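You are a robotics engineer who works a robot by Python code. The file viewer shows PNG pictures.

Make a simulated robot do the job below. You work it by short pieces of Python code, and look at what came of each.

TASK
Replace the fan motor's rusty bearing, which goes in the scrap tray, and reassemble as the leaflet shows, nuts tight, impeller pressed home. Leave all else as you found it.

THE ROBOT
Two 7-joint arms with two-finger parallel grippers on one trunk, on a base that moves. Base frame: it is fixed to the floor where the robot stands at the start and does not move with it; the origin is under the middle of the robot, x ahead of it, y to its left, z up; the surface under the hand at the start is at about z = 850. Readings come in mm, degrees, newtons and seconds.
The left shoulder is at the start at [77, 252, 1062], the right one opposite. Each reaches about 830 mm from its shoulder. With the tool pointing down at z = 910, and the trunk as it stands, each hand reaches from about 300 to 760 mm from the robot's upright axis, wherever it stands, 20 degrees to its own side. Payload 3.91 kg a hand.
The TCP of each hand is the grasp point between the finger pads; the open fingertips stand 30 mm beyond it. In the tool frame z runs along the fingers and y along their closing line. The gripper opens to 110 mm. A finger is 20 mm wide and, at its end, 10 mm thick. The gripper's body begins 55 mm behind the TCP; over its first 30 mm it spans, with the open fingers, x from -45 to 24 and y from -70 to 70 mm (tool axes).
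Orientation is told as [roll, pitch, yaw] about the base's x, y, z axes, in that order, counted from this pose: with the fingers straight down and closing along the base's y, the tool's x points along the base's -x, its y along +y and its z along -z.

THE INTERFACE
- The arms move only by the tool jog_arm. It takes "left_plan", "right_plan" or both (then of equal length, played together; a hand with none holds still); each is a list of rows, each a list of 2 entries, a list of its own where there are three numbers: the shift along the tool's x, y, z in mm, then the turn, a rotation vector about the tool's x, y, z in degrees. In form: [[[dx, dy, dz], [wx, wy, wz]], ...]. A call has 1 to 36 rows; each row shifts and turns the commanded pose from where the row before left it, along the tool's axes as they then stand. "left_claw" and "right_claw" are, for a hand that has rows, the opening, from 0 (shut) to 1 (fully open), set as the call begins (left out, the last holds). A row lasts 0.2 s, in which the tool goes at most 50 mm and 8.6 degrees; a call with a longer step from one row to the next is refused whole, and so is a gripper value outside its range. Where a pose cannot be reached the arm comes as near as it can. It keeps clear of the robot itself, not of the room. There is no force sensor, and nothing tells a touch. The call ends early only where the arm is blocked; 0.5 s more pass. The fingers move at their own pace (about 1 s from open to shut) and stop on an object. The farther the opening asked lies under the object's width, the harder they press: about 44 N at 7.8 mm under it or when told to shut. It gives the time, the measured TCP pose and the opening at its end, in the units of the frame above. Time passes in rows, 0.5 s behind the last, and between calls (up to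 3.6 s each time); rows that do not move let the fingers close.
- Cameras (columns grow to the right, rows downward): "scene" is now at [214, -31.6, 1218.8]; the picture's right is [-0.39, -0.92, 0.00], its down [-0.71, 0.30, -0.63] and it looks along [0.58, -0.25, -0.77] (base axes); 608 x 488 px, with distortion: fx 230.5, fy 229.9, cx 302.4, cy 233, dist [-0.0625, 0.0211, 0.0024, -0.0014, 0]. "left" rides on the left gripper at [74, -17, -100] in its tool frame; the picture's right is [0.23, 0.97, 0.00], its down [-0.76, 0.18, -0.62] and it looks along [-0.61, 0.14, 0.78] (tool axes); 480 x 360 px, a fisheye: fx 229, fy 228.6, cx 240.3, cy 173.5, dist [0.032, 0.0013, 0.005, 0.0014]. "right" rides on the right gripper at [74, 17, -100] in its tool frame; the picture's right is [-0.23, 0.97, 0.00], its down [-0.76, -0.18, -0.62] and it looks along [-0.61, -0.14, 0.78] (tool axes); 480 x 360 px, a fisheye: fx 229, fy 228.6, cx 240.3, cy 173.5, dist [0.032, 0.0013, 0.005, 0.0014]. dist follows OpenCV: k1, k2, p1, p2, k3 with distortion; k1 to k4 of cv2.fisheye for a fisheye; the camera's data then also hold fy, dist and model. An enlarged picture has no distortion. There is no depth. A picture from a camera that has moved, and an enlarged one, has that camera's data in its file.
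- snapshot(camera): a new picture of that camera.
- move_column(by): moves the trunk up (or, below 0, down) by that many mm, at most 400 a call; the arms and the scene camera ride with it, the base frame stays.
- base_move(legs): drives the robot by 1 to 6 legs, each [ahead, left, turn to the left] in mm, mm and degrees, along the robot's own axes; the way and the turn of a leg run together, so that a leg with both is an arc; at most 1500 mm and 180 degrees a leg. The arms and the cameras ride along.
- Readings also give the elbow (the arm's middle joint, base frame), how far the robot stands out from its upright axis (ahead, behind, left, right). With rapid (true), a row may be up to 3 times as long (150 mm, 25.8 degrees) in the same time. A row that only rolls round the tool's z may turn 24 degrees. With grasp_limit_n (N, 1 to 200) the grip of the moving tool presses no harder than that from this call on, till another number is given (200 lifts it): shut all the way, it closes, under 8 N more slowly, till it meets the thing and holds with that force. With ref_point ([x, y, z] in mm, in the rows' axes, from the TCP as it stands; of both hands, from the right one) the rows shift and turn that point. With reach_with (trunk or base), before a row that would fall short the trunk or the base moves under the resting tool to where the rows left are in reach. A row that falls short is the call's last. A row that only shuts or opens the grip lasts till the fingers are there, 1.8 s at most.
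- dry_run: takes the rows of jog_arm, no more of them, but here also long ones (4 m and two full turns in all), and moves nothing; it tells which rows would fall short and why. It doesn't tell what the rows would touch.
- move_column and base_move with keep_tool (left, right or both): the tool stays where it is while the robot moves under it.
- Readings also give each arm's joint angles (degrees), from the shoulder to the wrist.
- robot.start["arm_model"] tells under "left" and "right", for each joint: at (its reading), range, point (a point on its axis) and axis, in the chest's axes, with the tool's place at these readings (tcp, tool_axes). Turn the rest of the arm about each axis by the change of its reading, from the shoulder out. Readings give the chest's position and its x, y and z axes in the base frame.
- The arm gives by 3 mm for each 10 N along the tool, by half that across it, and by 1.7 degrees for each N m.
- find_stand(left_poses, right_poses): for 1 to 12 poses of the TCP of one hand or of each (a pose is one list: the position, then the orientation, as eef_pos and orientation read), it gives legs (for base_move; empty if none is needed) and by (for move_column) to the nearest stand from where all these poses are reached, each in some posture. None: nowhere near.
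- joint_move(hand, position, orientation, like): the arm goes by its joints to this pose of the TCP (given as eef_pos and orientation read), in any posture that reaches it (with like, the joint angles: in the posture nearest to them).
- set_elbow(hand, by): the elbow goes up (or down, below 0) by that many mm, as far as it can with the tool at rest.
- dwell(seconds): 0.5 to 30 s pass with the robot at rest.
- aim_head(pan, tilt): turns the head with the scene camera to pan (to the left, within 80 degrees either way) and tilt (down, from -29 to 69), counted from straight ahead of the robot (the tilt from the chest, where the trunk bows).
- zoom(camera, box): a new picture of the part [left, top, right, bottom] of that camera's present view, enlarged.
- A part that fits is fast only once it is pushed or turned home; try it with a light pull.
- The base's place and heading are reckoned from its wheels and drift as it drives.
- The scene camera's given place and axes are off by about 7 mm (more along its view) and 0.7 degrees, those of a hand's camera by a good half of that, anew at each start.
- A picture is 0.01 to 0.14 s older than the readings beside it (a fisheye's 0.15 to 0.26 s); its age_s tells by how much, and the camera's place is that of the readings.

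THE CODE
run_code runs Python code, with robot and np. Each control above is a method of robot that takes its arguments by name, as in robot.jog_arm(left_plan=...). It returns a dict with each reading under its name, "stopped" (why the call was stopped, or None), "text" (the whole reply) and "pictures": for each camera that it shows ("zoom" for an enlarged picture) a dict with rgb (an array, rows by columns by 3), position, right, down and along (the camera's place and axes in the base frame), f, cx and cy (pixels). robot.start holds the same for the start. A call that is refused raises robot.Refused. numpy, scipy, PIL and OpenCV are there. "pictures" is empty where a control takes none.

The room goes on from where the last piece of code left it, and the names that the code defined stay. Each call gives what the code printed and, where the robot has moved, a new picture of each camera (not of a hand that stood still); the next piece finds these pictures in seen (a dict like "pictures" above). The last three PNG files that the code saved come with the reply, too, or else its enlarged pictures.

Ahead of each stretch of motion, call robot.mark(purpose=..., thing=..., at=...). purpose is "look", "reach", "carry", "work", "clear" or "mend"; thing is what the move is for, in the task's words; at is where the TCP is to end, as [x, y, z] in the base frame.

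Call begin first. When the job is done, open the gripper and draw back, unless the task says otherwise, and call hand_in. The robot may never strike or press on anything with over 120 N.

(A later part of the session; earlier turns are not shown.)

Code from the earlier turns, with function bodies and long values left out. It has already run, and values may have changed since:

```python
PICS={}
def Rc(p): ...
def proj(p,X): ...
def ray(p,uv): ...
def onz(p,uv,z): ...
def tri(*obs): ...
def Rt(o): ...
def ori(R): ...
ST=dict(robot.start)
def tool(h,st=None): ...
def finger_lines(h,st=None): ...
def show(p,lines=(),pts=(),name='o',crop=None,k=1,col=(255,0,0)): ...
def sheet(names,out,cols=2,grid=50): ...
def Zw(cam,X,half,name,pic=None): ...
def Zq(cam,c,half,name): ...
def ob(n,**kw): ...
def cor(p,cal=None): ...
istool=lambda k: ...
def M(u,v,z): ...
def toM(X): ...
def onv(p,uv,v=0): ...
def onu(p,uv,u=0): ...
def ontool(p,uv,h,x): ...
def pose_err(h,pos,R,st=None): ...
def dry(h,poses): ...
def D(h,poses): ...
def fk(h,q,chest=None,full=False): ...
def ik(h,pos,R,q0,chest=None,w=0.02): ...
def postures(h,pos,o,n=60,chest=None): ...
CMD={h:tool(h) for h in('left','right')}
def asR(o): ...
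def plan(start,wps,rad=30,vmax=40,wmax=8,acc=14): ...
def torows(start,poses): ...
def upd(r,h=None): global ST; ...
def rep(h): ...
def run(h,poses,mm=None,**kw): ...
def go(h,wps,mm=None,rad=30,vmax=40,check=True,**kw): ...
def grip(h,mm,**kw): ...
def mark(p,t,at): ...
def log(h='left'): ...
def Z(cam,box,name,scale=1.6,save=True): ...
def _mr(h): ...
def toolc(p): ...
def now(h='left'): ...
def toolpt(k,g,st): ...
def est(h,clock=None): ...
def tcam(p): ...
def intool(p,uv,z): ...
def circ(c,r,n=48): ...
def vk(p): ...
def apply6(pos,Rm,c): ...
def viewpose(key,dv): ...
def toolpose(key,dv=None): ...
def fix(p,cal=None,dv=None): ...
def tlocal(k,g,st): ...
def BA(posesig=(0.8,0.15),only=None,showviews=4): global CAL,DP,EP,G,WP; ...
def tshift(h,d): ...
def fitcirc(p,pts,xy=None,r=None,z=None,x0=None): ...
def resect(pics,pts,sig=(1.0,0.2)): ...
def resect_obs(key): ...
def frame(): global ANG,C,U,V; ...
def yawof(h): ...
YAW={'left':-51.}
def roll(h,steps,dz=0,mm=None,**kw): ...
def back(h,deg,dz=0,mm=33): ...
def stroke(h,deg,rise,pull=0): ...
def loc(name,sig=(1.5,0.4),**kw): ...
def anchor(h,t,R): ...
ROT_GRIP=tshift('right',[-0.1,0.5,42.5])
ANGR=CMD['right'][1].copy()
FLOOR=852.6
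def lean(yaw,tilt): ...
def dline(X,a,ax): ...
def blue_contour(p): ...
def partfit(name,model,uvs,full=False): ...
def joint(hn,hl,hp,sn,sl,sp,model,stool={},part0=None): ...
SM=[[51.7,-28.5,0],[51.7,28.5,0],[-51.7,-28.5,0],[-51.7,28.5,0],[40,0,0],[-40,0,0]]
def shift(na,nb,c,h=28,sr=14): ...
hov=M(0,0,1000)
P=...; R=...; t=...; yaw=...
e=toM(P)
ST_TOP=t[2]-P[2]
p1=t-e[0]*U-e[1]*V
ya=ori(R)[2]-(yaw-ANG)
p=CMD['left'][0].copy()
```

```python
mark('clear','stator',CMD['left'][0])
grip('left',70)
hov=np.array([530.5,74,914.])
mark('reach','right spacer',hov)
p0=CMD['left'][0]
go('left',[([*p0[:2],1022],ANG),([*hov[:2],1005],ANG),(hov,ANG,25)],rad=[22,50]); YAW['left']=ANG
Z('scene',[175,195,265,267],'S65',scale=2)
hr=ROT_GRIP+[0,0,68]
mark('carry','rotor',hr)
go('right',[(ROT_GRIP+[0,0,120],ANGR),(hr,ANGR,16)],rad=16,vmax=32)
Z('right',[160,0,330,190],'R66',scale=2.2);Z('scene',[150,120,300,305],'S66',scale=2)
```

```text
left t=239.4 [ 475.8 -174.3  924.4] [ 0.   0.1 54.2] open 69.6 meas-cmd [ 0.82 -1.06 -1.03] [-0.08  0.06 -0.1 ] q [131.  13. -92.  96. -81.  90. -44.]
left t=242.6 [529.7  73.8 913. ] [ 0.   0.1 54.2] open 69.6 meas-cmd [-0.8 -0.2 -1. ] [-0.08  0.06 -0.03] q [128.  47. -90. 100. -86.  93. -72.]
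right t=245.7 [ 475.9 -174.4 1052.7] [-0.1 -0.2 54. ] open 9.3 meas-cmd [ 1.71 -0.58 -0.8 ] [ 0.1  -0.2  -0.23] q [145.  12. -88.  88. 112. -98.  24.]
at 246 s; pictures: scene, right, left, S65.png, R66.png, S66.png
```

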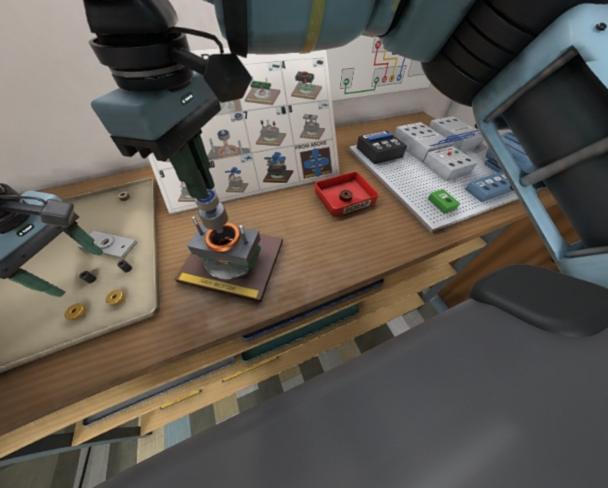

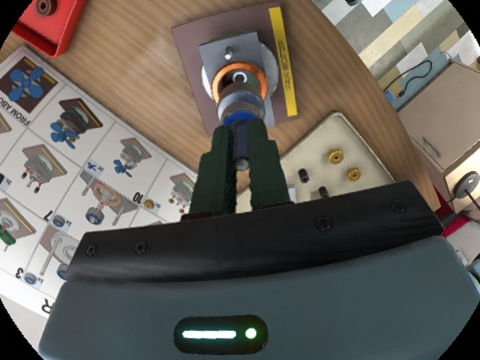

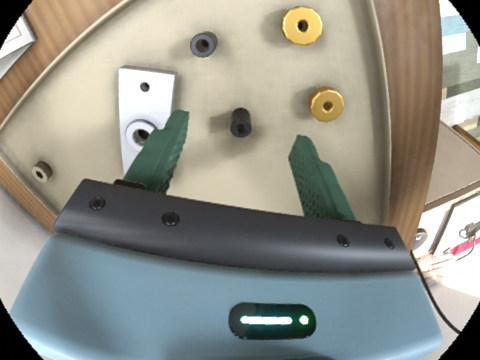

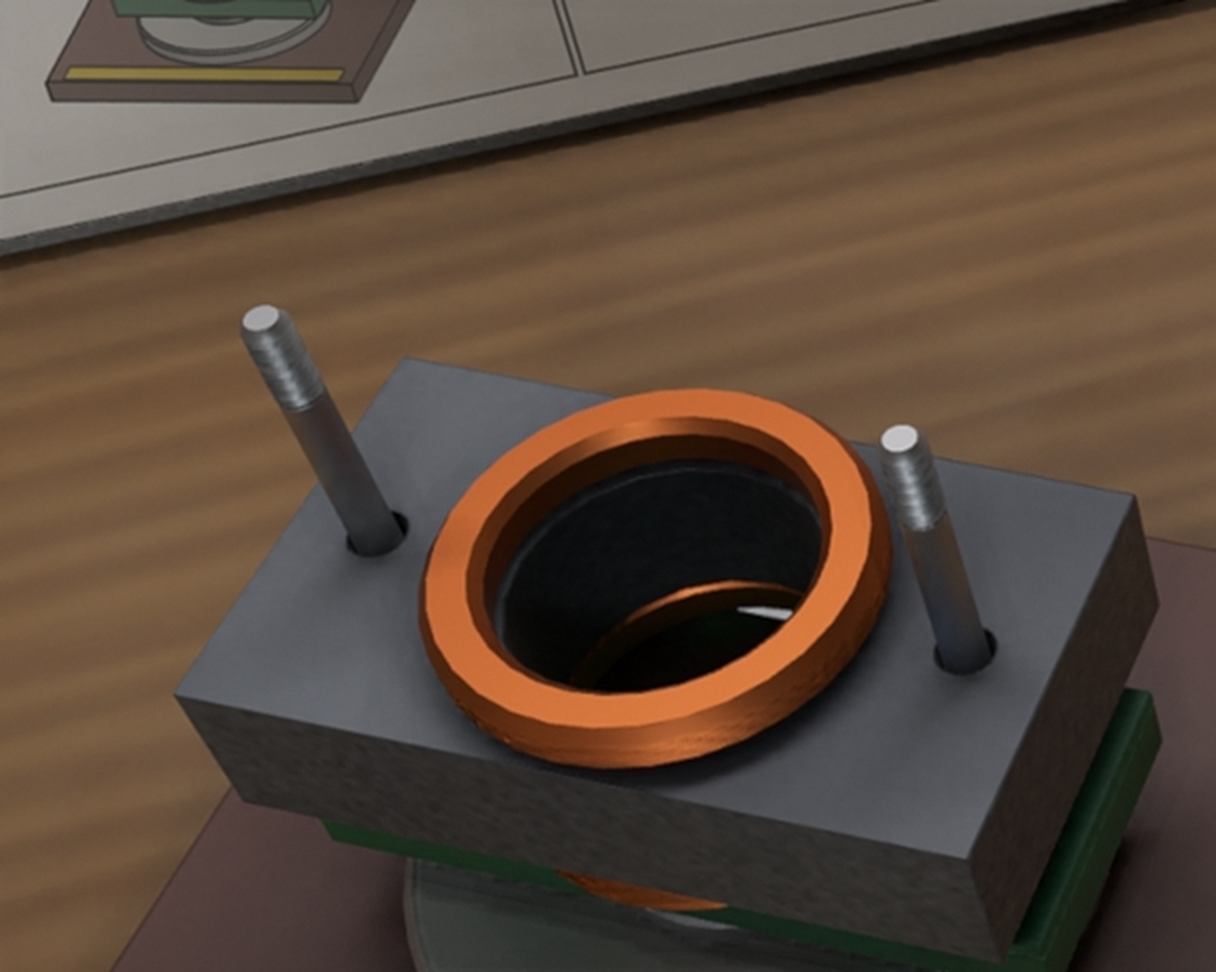

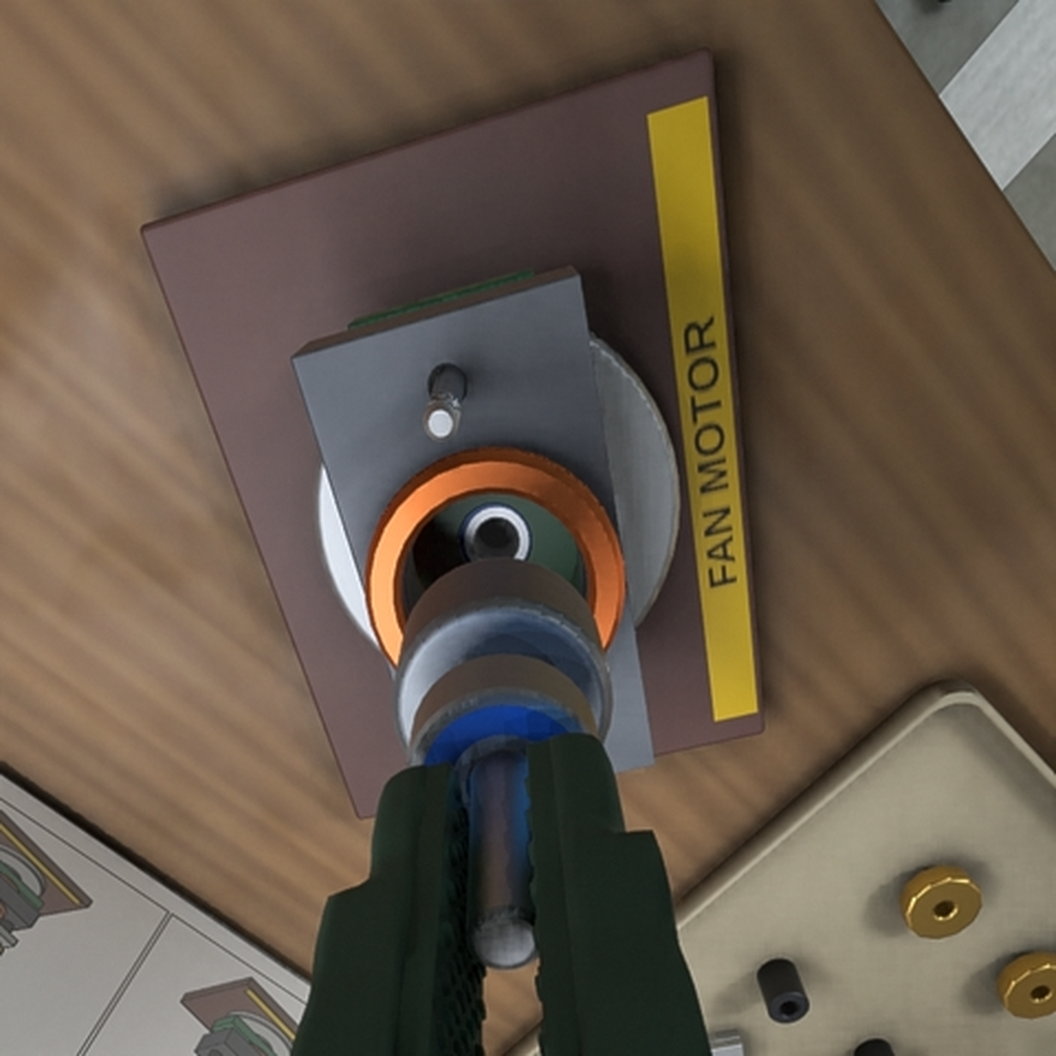

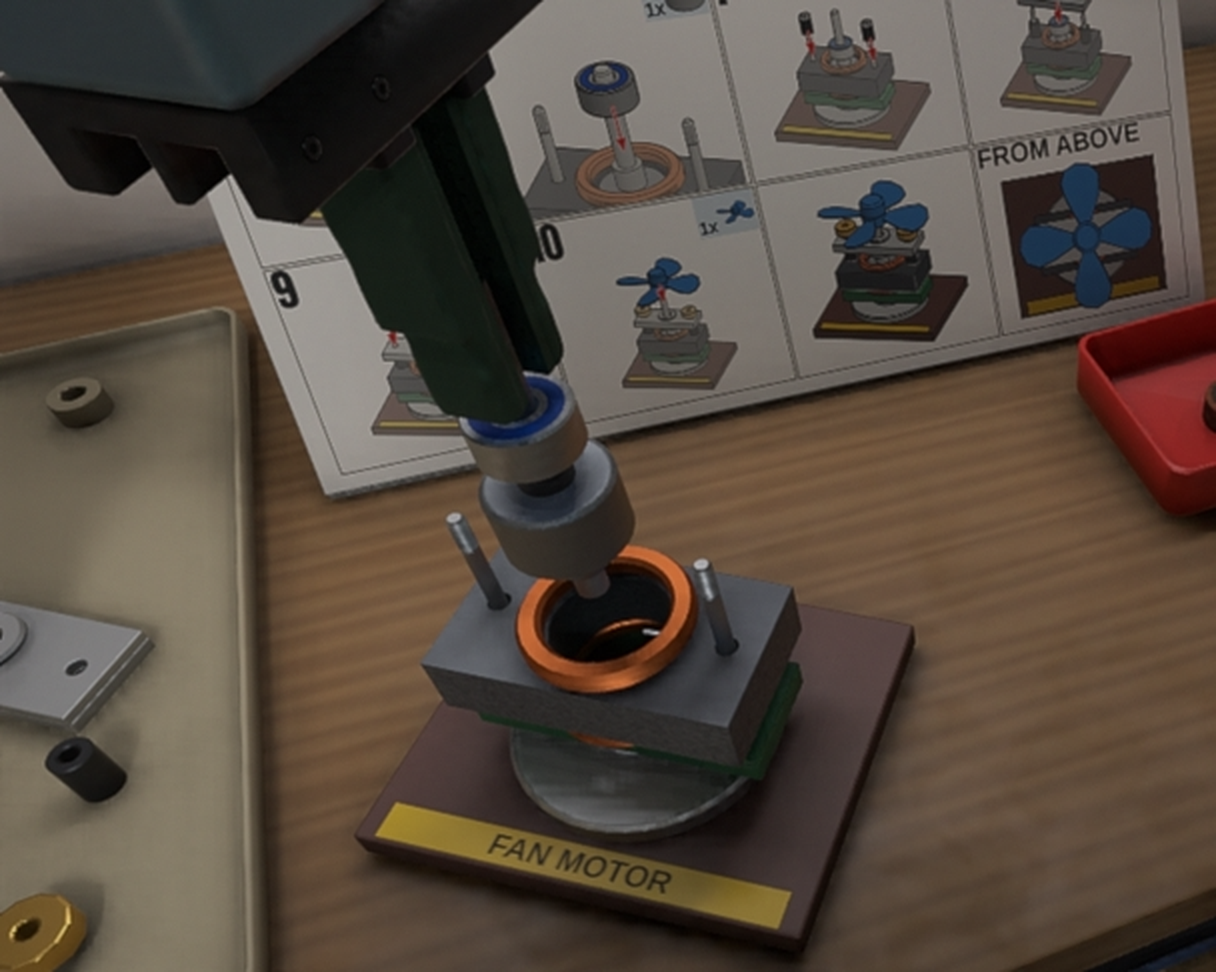

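```python
import inspect
t36,R36_=loc('R36',labNR=(778,69),labFR=(698,95),labNL=(815,826),labFL=(762,836),studR=(418,537),stFRt=(619,313),stBRt=(221,424))
t66,R66_=loc('R66',labNR=(708,97),labFR=(647,114),labNL=(757,712),labFL=(714,721),studR=(441,421),stFRt=(580,276),stBRt=(292,358))
print(t36,t66,t66-t36)
print(CMD['right'],YAW)
print(ST['right'] if 'right' in ST else ST.keys())
```

```text
tool [ 474.29 -173.1   984.74] [-0.15 -0.16 54.04] motor frame [  0.46  -0.71 984.74] fit 0.9 tool-cmd [  0.1    0.72 -68.76]
tool [ 473.99 -172.53 1052.86] [-0.18 -0.16 54.09] motor frame [   0.75   -1.29 1052.86] fit 1.5 tool-cmd [-0.2   1.29 -0.64]
[ 474.29 -173.1   984.74] [ 473.99 -172.53 1052.86] [-0.31  0.57 68.12]
(array([ 474.19, -173.82, 1053.5 ]), array([[-0.58, -0.81,  0.  ],
       [-0.81,  0.58,  0.  ],
       [-0.  ,  0.  , -1.  ]])) {'left': np.float64(54.230531975738465), 'right': np.float64(54.23233976169537)}
dict_keys(['stopped', 'text', 'clock', 'left_eef_pos', 'left_orientation', 'left_opening', 'left_joint angles', 'left_elbow', 'right_eef_pos', 'right_orientation', 'right_opening', 'right_joint angles', 'right_elbow', 'trunk travel left (down, up)', 'robot x, y, heading', 'stands out', 'chest position', 'chest axes', 'head pan, tilt', 'pictures', 'arm_model', "left joints allow a turn about the tool's z of", "right joints allow a turn about the tool's z of"])
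at 246 s; pictures: none, as the robot has not moved
```

```python
mark("carry","rotor",list(ROT_GRIP))
go('right',[(ROT_GRIP+np.array([0.1,-0.2,25]),ANGR,12)])
print(ST['right_eef_pos'],ST['right_opening'],CMD['right'][0])
Z('right',[160,0,330,190],'R67',2.2)
Z('scene',[150,120,300,305],'S67',2)
```

```text
right t=247.0 [ 473.4 -174.6 1011.6] [-0.1 -0.2 54. ] open 9.3 meas-cmd [-0.89 -0.58  1.1 ] [ 0.1  -0.2  -0.23] q [142.  13. -90.  92. 109. -93.  26.]
[473.4, -174.6, 1011.6] 9.3 [ 474.29 -174.02 1010.5 ]
at 247 s; pictures: scene, right, R67.png, S67.png
```

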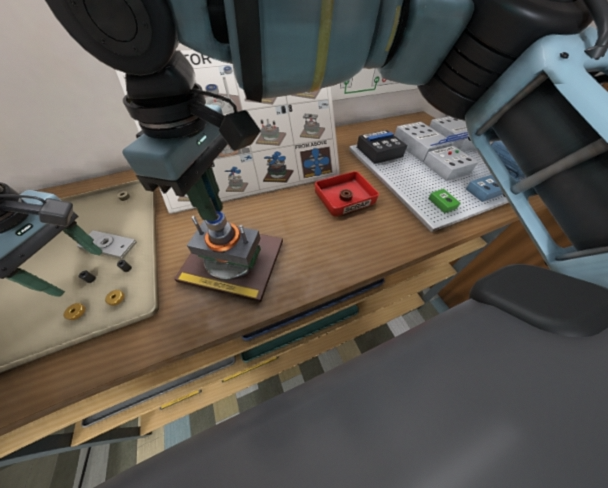

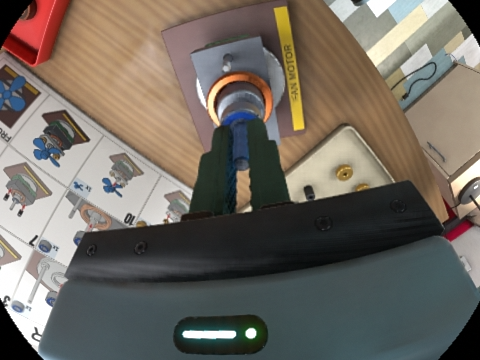

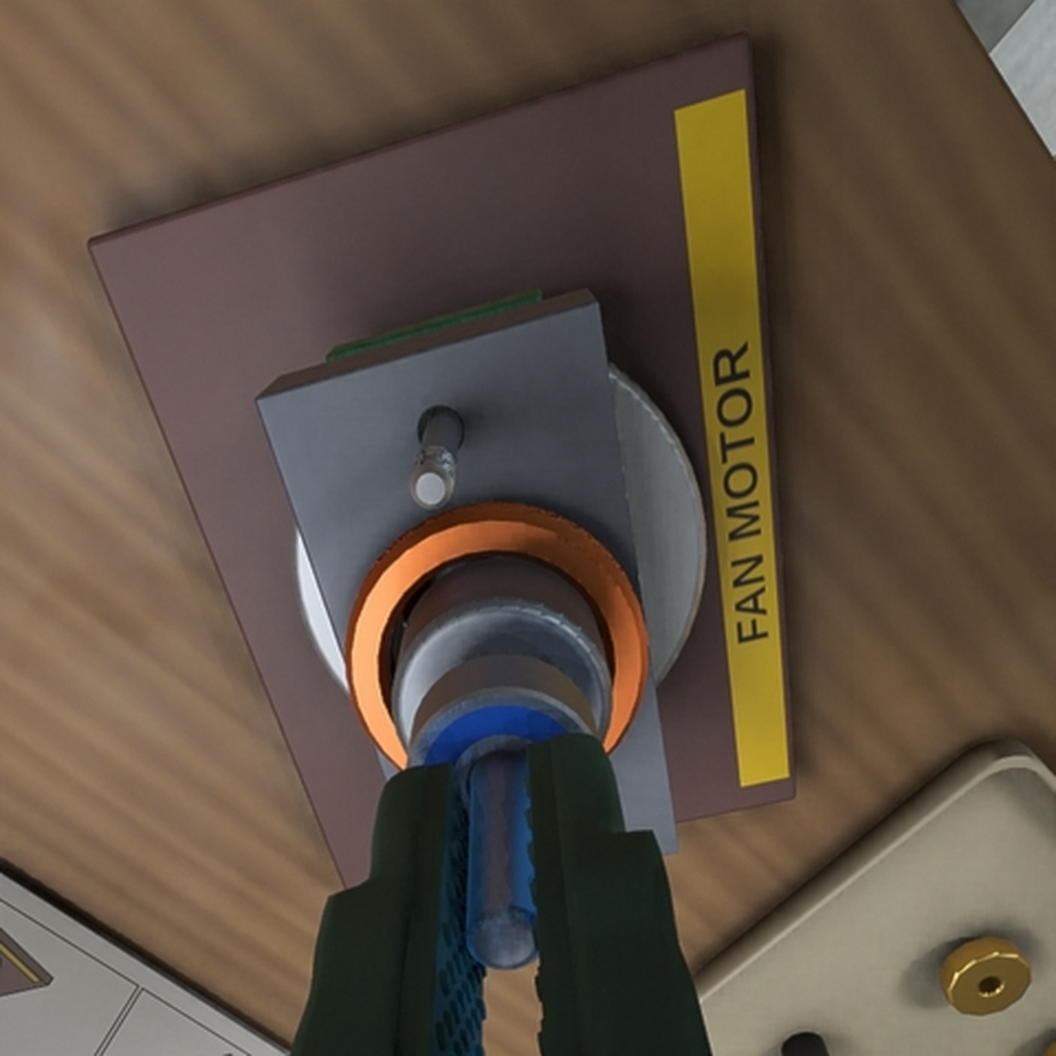

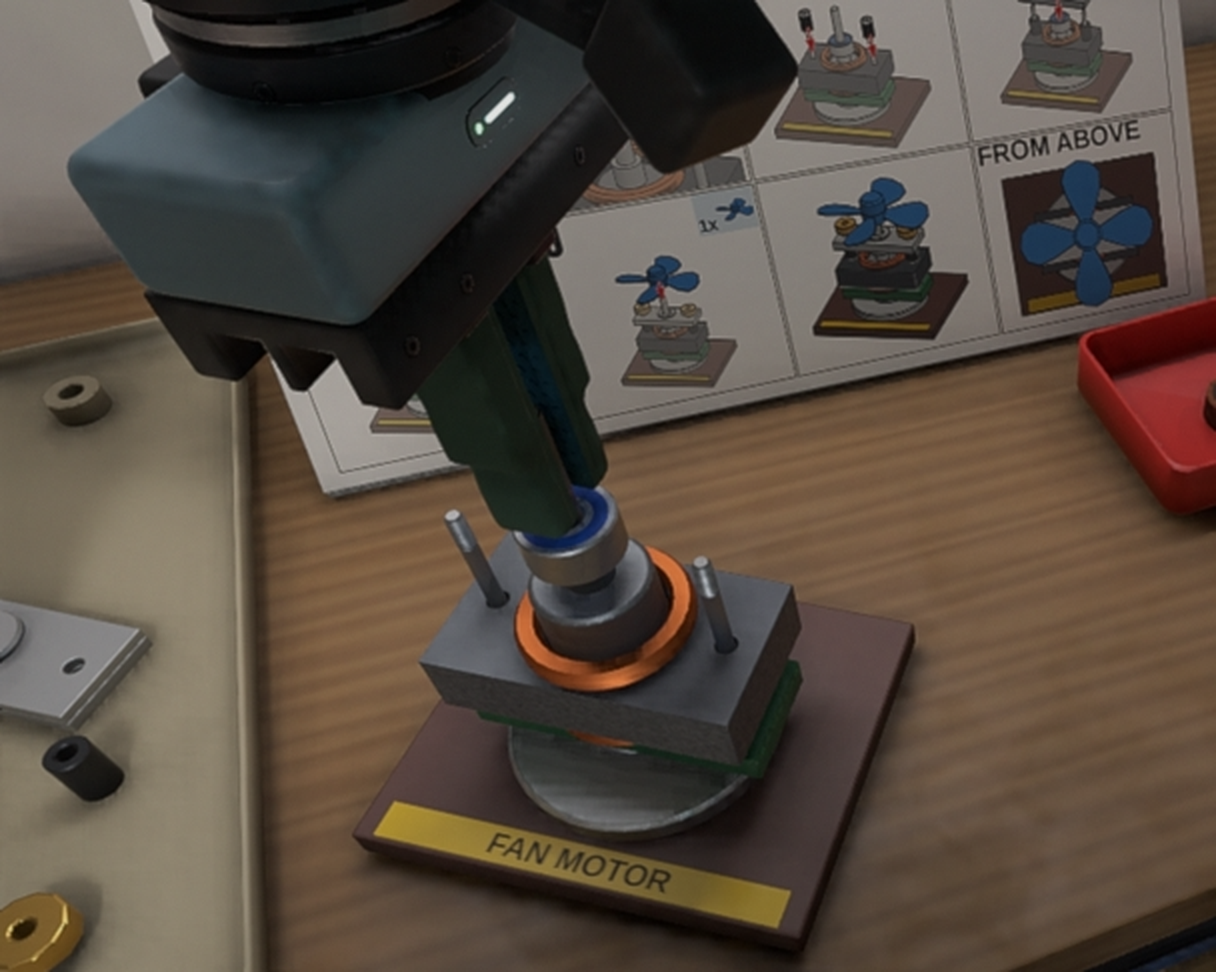

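```python
t37,_=loc('R37',labNR=(752,82),labFR=(681,103),labNL=(796,782),labFL=(746,792),studR=(433,488))
t67,_=loc('R67',labNR=(745,89),labFR=(675,110),labNL=(790,778),labFL=(740,787),studR=(430,488))
print(t67-t37)
```

```text
tool [ 474.57 -173.41 1008.72] [-0.23 -0.1  54.03] motor frame [   0.37   -0.3  1008.72] fit 0.8 tool-cmd [ 0.28  0.61 -1.78]
tool [ 473.42 -173.46 1012.21] [-0.28 -0.19 54.1 ] motor frame [  -0.35   -1.2  1012.21] fit 0.8 tool-cmd [-0.87  0.55  1.71]
[-1.15 -0.06  3.49]
at 247 s; pictures: none, as the robot has not moved
```

```python
go('right',[(ROT_GRIP+np.array([0.7,0.0,16]),ANGR,8),(ROT_GRIP+np.array([0.6,0.0,-1.5]),ANGR,4)],rad=3)
Z('right',[160,0,330,190],'R68',2.2)
Z('scene',[175,195,265,267],'S68',2)
```

```text
right t=248.4 [ 474.6 -175.5  985.2] [-0.2  0.  54.2] open 9.3 meas-cmd [-0.19 -1.68  1.2 ] [-0.12 -0.16 -0.03] q [140.  13. -92.  94. 107. -92.  26.]
at 248 s; pictures: scene, right, R68.png, S68.png
```

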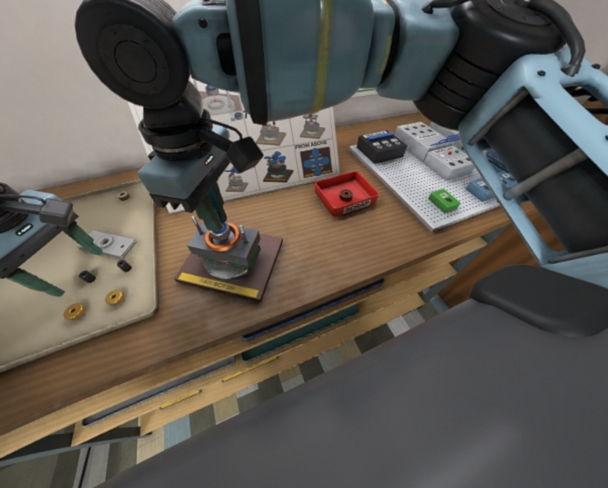

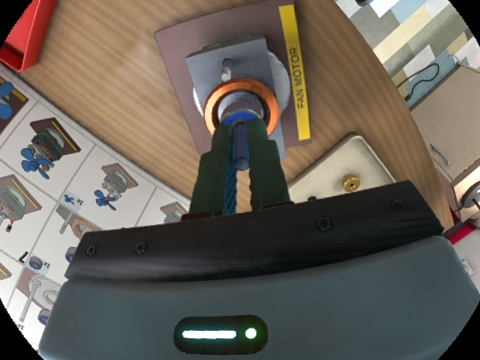

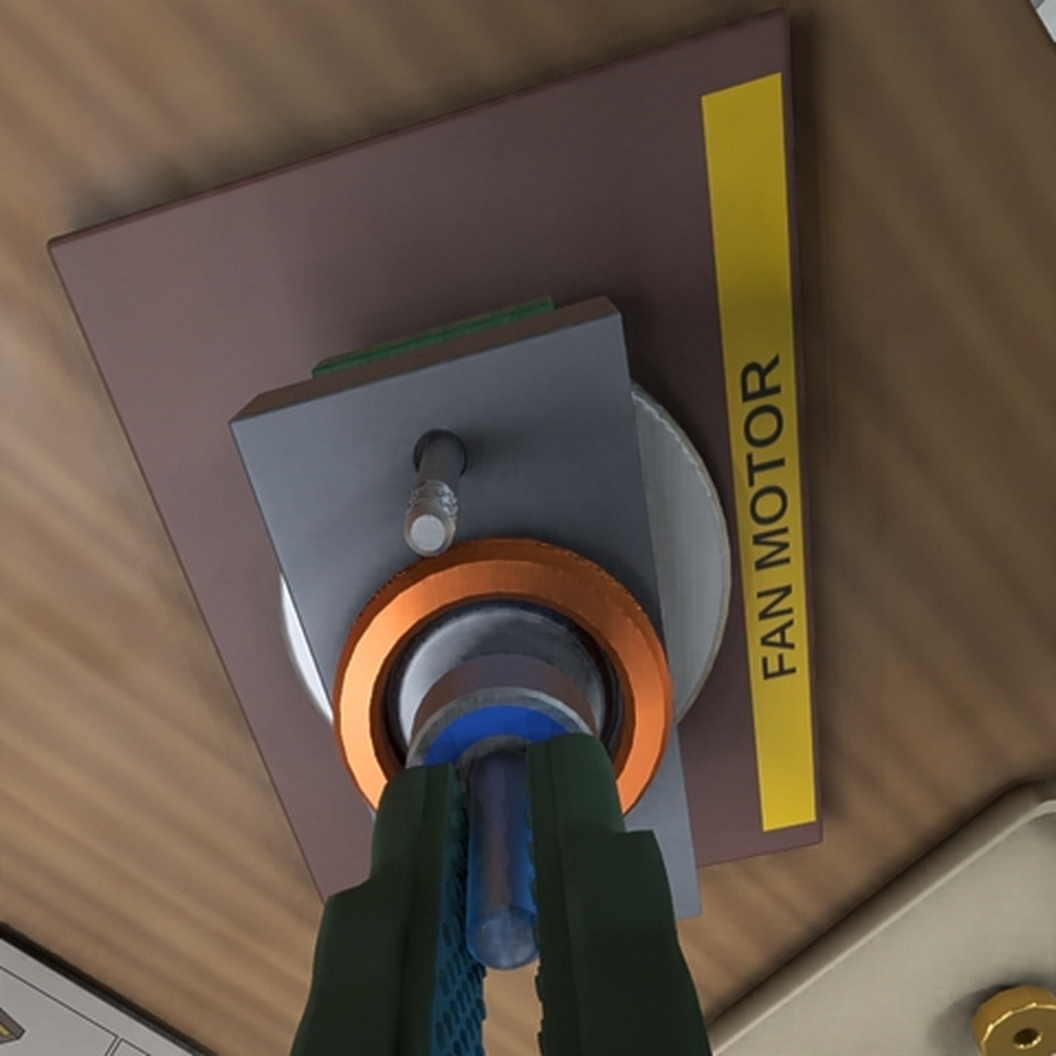

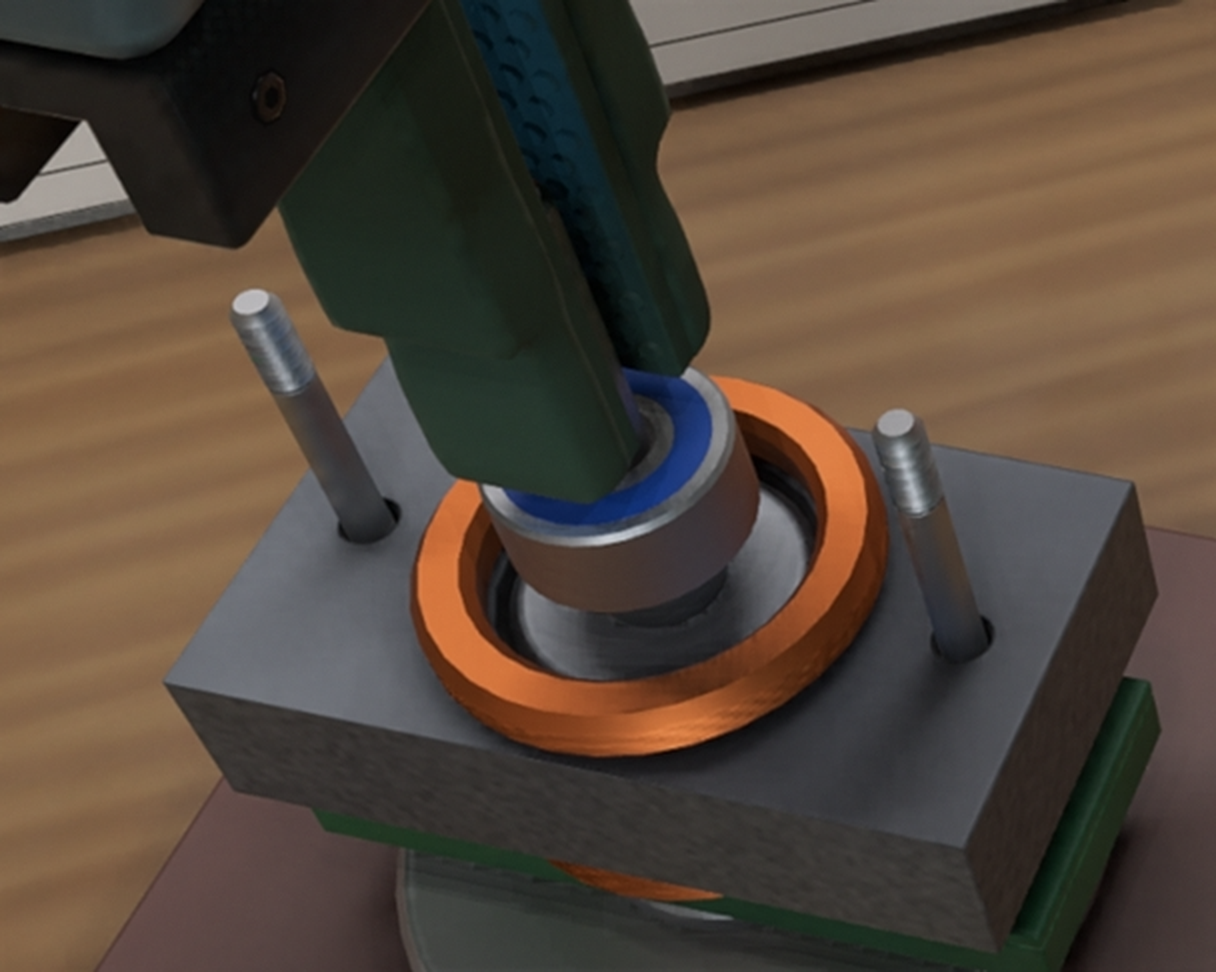

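```python
t68,_=loc('R68',labNR=(781,72),labFR=(702,96),labNL=(816,823),labFL=(763,831),studR=(427,533),stFRt=(622,314),stBRt=(230,421))
print(t68-t36)
print([k for k in PICS if k.startswith('S3')])
from PIL import Image
a=PICS['S34']['rgb'];b=PICS['S68']['rgb']
print(a.shape,b.shape)
Image.fromarray(np.hstack([a,b])).resize((2*1216*2//3,972*2//3)).save('cmp.png') if a.shape[1]!=1216 or True else None
```

```text
tool [ 474.61 -173.79  986.88] [-0.19 -0.23 54.13] motor frame [  0.09  -0.04 986.88] fit 1.4 tool-cmd [-0.17  0.03  2.88]
[ 0.32 -0.7   2.14]
['S3', 'S34', 'S35', 'S36', 'S37', 'S38', 'S39']
(972, 1216, 3) (972, 1216, 3)
at 248 s; pictures: cmp.png
```

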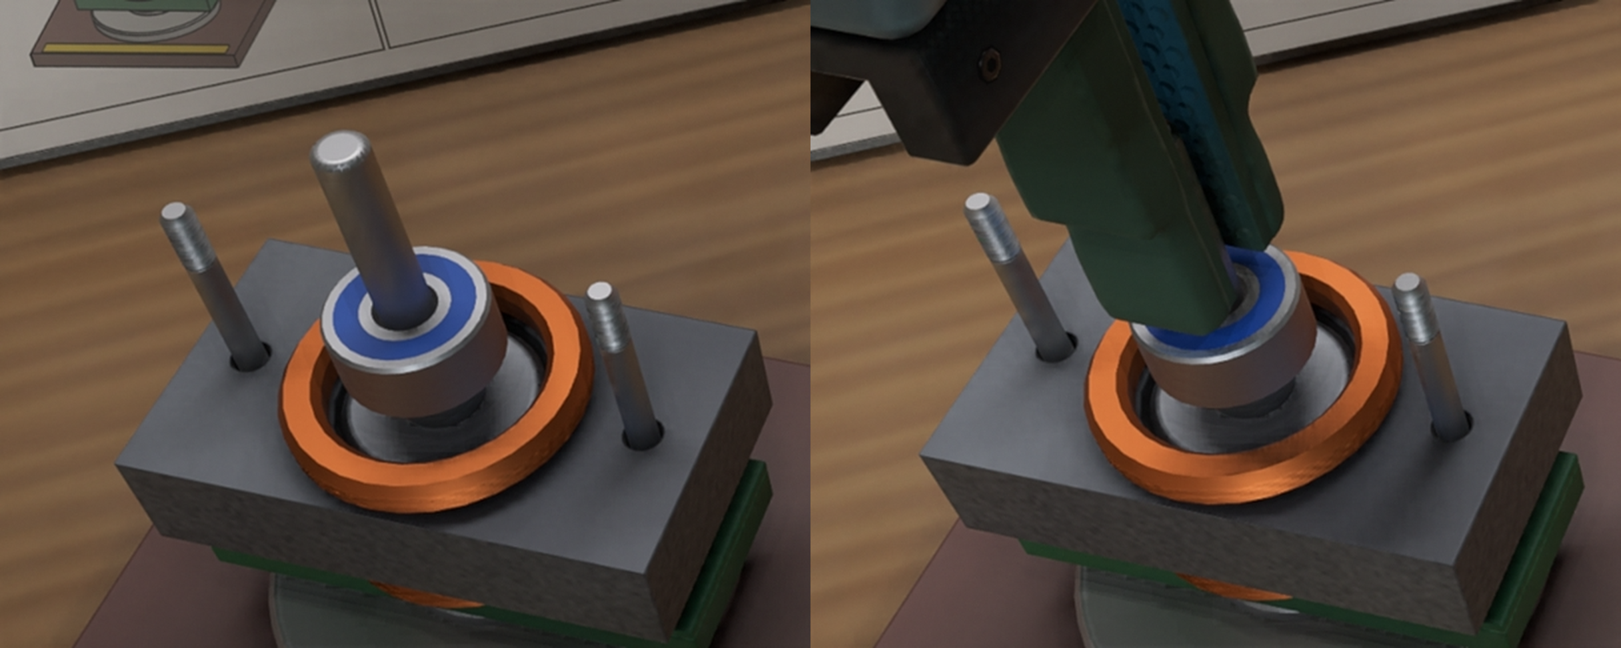

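```python
import cv2
a=PICS['S34']['rgb'];b=PICS['S68']['rgb']
def msh(a,b,box,r=30):
    x0,y0,x1,y1=box
    ga=cv2.GaussianBlur(cv2.cvtColor(a,cv2.COLOR_RGB2GRAY).astype(np.float32),(0,0),1.5);gb=cv2.GaussianBlur(cv2.cvtColor(b,cv2.COLOR_RGB2GRAY).astype(np.float32),(0,0),1.5)
    ea=np.hypot(cv2.Sobel(ga,cv2.CV_32F,1,0),cv2.Sobel(ga,cv2.CV_32F,0,1));eb=np.hypot(cv2.Sobel(gb,cv2.CV_32F,1,0),cv2.Sobel(gb,cv2.CV_32F,0,1))
    m=cv2.matchTemplate(eb[y0-r:y1+r,x0-r:x1+r],ea[y0:y1,x0:x1],cv2.TM_CCOEFF_NORMED)
    _,v,_,l=cv2.minMaxLoc(m);return l[0]-r,l[1]-r,round(v,2)
print('ring',msh(a,b,(480,690,760,790)))
print('studL',msh(a,b,(220,280,320,400)))
print('studR',msh(a,b,(860,410,960,520)))
print('bearing',msh(a,b,(520,540,720,645)))
print('bearing2',msh(a,b,(690,420,770,560)))
```

```text
ring (-5, -13, 0.9)
studL (-10, -14, 0.94)
studR (-4, -14, 0.89)
bearing (-3, -15, 0.8)
bearing2 (-2, -15, 0.85)
at 248 s; pictures: none, as the robot has not moved
```

```python
mark("clear","rotor",[455,-455,1085])
grip('right',30)
p=CMD['right'][0]
go('right',[(p+np.array([0,0,75]),ANGR,22),(np.array([455,-455,1085.]),ANGR)],rad=25)
Z('scene',[175,195,265,267],'S69',2)
Z('left',[195,90,290,185],'L69',1.5)
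Z('left',[150,20,340,210],'L69b',2)
print(ST['left_eef_pos'],ST['left_orientation'],ST['left_opening'],CMD['left'][0])
```

```text
right t=249.0 [ 476.  -174.5  983.4] [-0.3 -0.1 54. ] open 29.9 meas-cmd [ 1.21 -0.68 -0.6 ] [-0.09 -0.3  -0.23] q [141.  13. -93.  94. 108. -90.  26.]
right t=252.2 [ 456.1 -455.5 1084. ] [-0.3 -0.3 54.1] open 29.9 meas-cmd [ 1.1 -0.5 -1. ] [ 0.07 -0.42 -0.13] q [ 148.   55.  -85.  106.  112. -110.    2.]
[530.8, 73.5, 913.8] [0.0, 0.1, 54.2] 69.6 [530.5  74.  914. ]
at 252 s; pictures: scene, right, S69.png, L69.png, L69b.png
```

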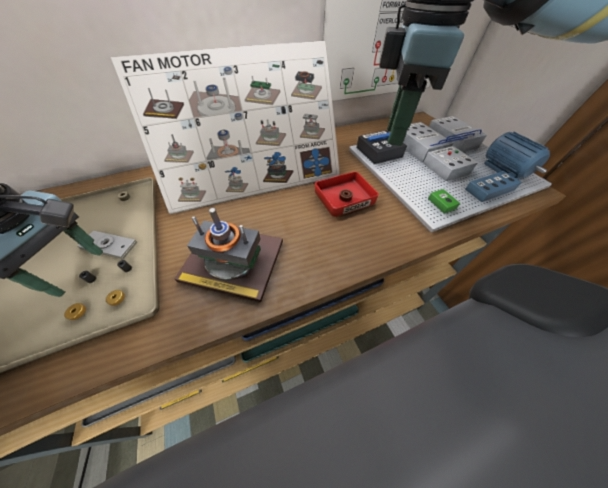

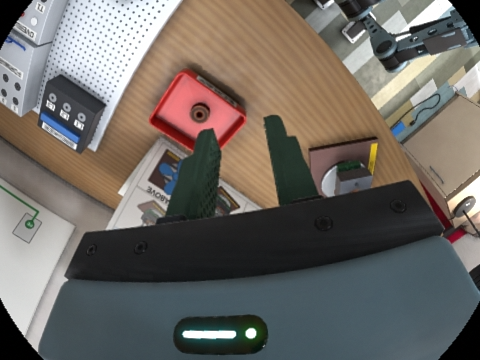

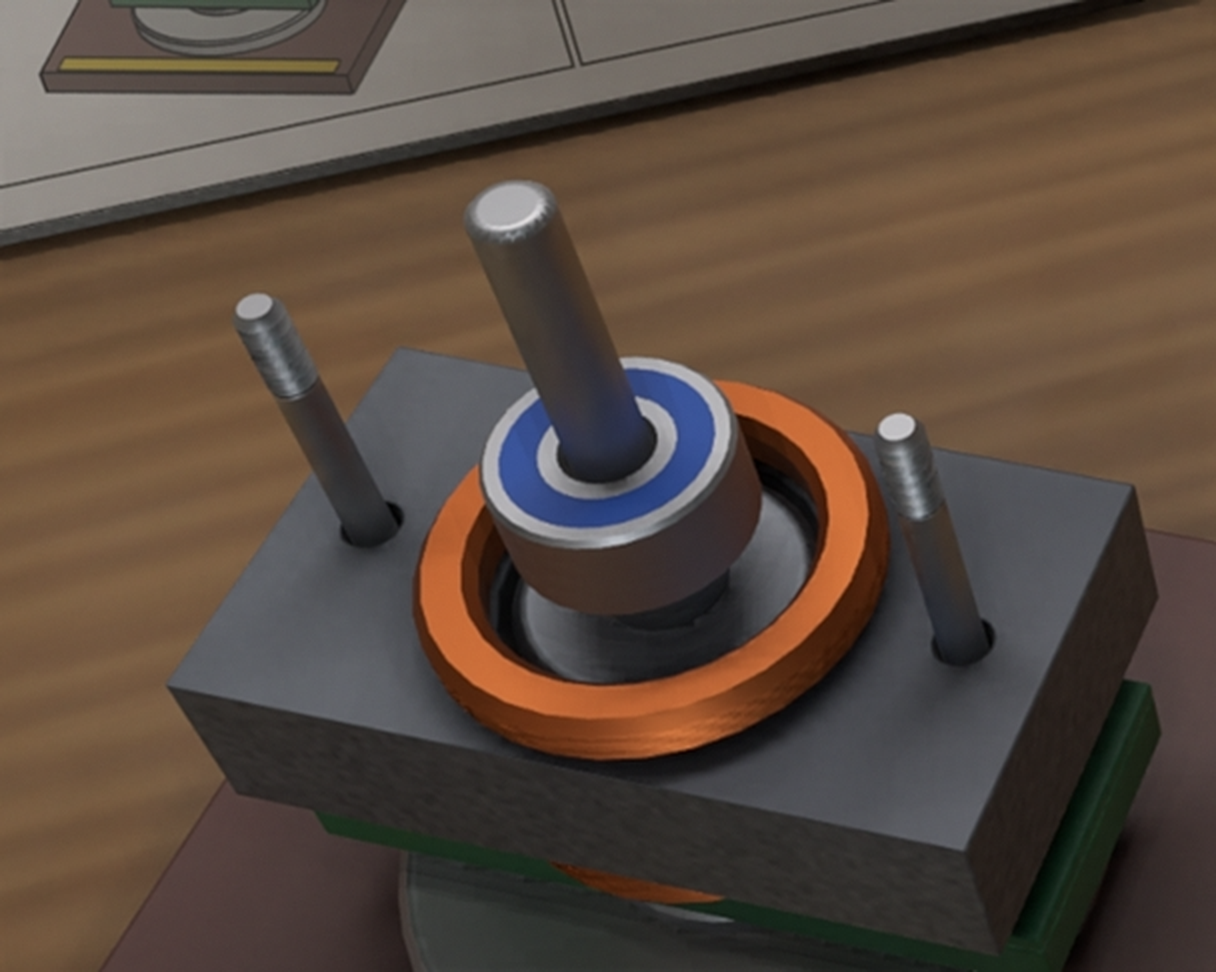

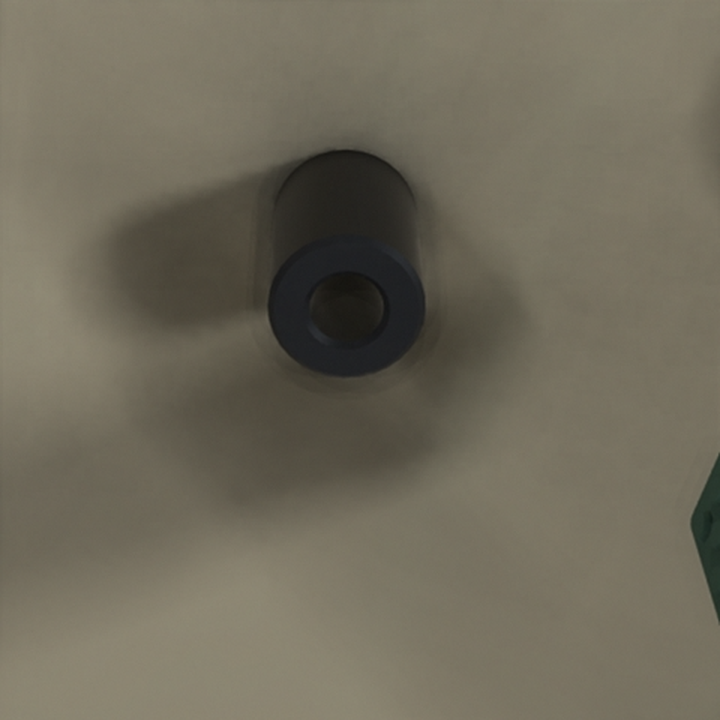

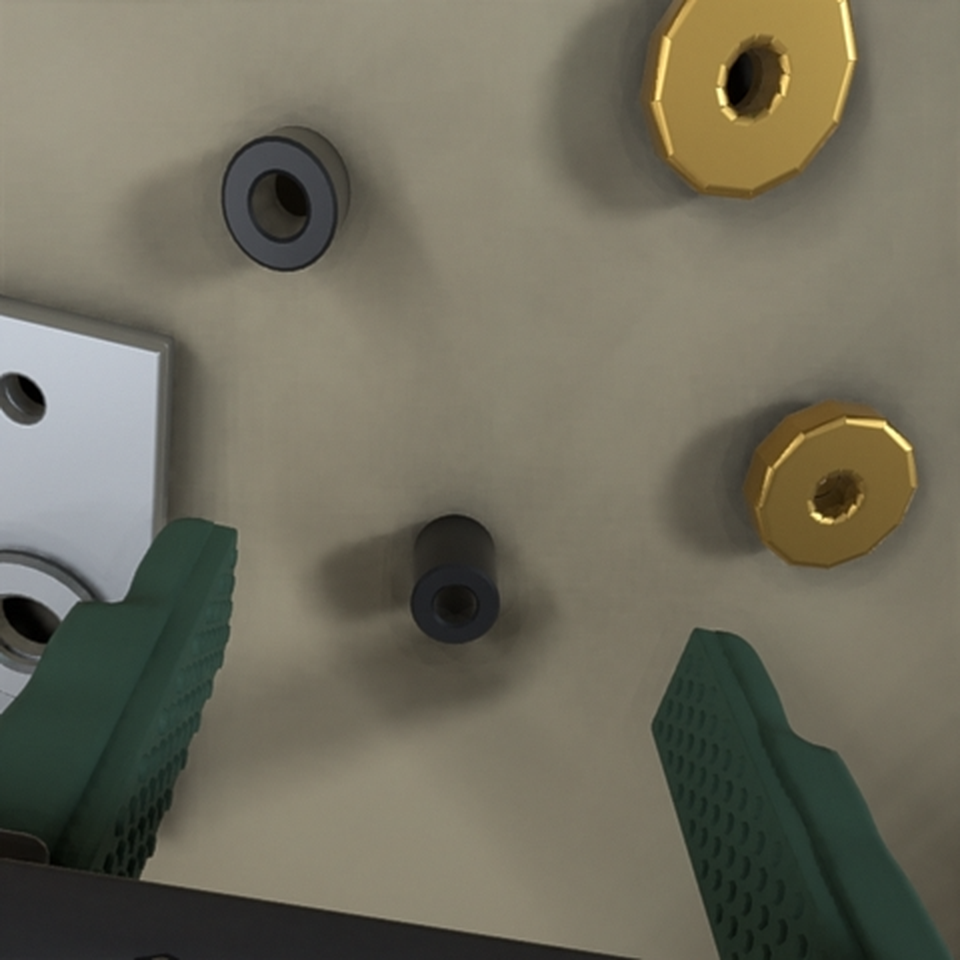

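```python
a=PICS['S34']['rgb'];b=PICS['S69']['rgb']
print('ring',msh(a,b,(480,690,760,790)),'studL',msh(a,b,(220,280,320,400)),'studR',msh(a,b,(860,410,960,520)),'bearing',msh(a,b,(520,400,720,645)),'shaft',msh(a,b,(450,180,590,300)),'corner',msh(a,b,(150,660,260,780)))
print(PICS['S34']['position'],PICS['S69']['position'])
top=FLOOR+21.7
zt=ST['left_eef_pos'][2]-top
print(zt,intool(PICS['L69'],(346,308),zt), intool(PICS['L69'],(268,305),zt),intool(PICS['L69'],(425,308),zt))
for n in ('L31','L33','L34a'):
    print(n, PICS[n]['rgb'].shape)
print(intool(PICS['L33'],(358,455),13.5))
print(onz(fix(PICS['L69']),(346,308),top), onz(fix(PICS['L69b']),(455,605),top), onz(fix(PICS['L69b']),(280,204),top))
```

```text
ring (-3, -10, 0.97) studL (-6, -10, 0.96) studR (-2, -9, 0.96) bearing (0, -12, 0.99) shaft (0, -15, 0.99) corner (-5, -10, 0.99)
[ 214.8 -204.6 1219.1] [ 215.4 -204.6 1216.9]
39.499999999999886 [ 0.27 -0.79 39.5 ] [-1.08 -8.01 39.5 ] [ 1.95  6.47 39.5 ]
L31 (720, 720, 3)
L33 (720, 720, 3)
L34a (720, 720, 3)
[ 0.5   0.02 13.5 ]
[530.31  71.17 874.3 ] [530.34  71.2  874.3 ] [529.34  11.14 874.3 ]
at 252 s; pictures: none, as the robot has not moved
```

```python
p=CMD['left'][0]+CMD['left'][1]@np.array([-0.2,-0.8,0]);p[2]=887.5
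mark("reach","spacer",list(p))
go('left',[(p,ANG,9)],mm=28)
grip('left',0)
Z('left',[195,90,290,185],'L70',1.5)
print(ST['left_opening'])
```

```text
left t=253.2 [530.8  73.  887.1] [ 0.   0.1 54.2] open 28.3 meas-cmd [-0.47 -0.69 -0.4 ] [-0.08  0.06 -0.03] q [125.  47. -91. 101. -88.  91. -72.]
left t=253.8 [530.8  74.7 887.5] [ 0.   0.1 54.2] open 13.7 meas-cmd [-0.47  1.01  0.  ] [-0.08  0.06 -0.03] q [125.  47. -91. 101. -88.  91. -72.]
13.7
at 254 s; pictures: scene, left, L70.png
```

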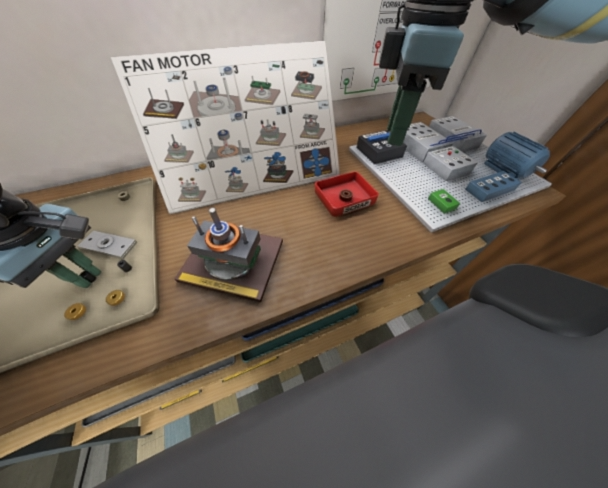

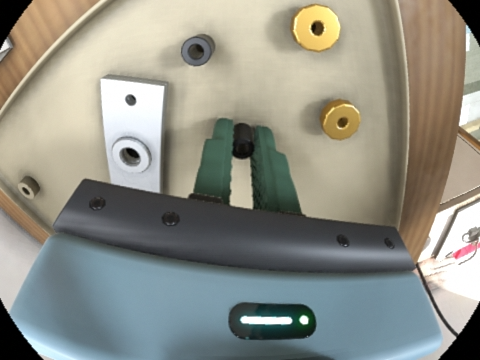

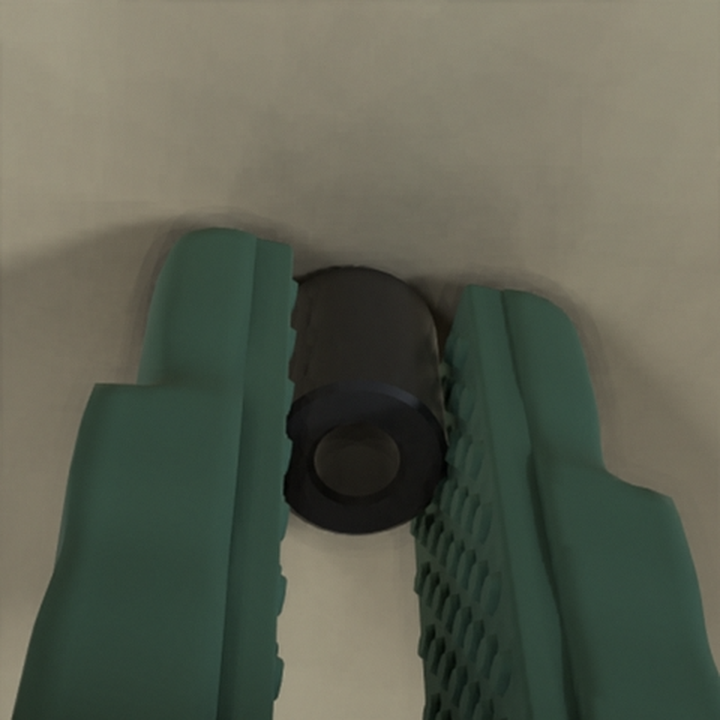

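```python
p=CMD['left'][0].copy()
tgt=M(-40,0,1003)
mark("carry","spacer",list(M(-40,0,956.5)))
go('left',[(p+np.array([0,0,60]),ANG,25),(np.array([500,-60,1042.]),ANG),(M(-40,0,1042),ANG),(tgt,ANG,14)],rad=25)
Z('left',[150,20,340,210],'L71',2)
Z('scene',[150,120,300,305],'S71',2)
```

```text
left t=257.3 [ 450.7 -205.7 1003.4] [ 0.   0.1 54.3] open 13.7 meas-cmd [-0.51  0.64  0.4 ] [-0.08  0.06  0.07] q [139.   8. -86.  92. -74.  95. -41.]
at 257 s; pictures: scene, left, L71.png, S71.png
```

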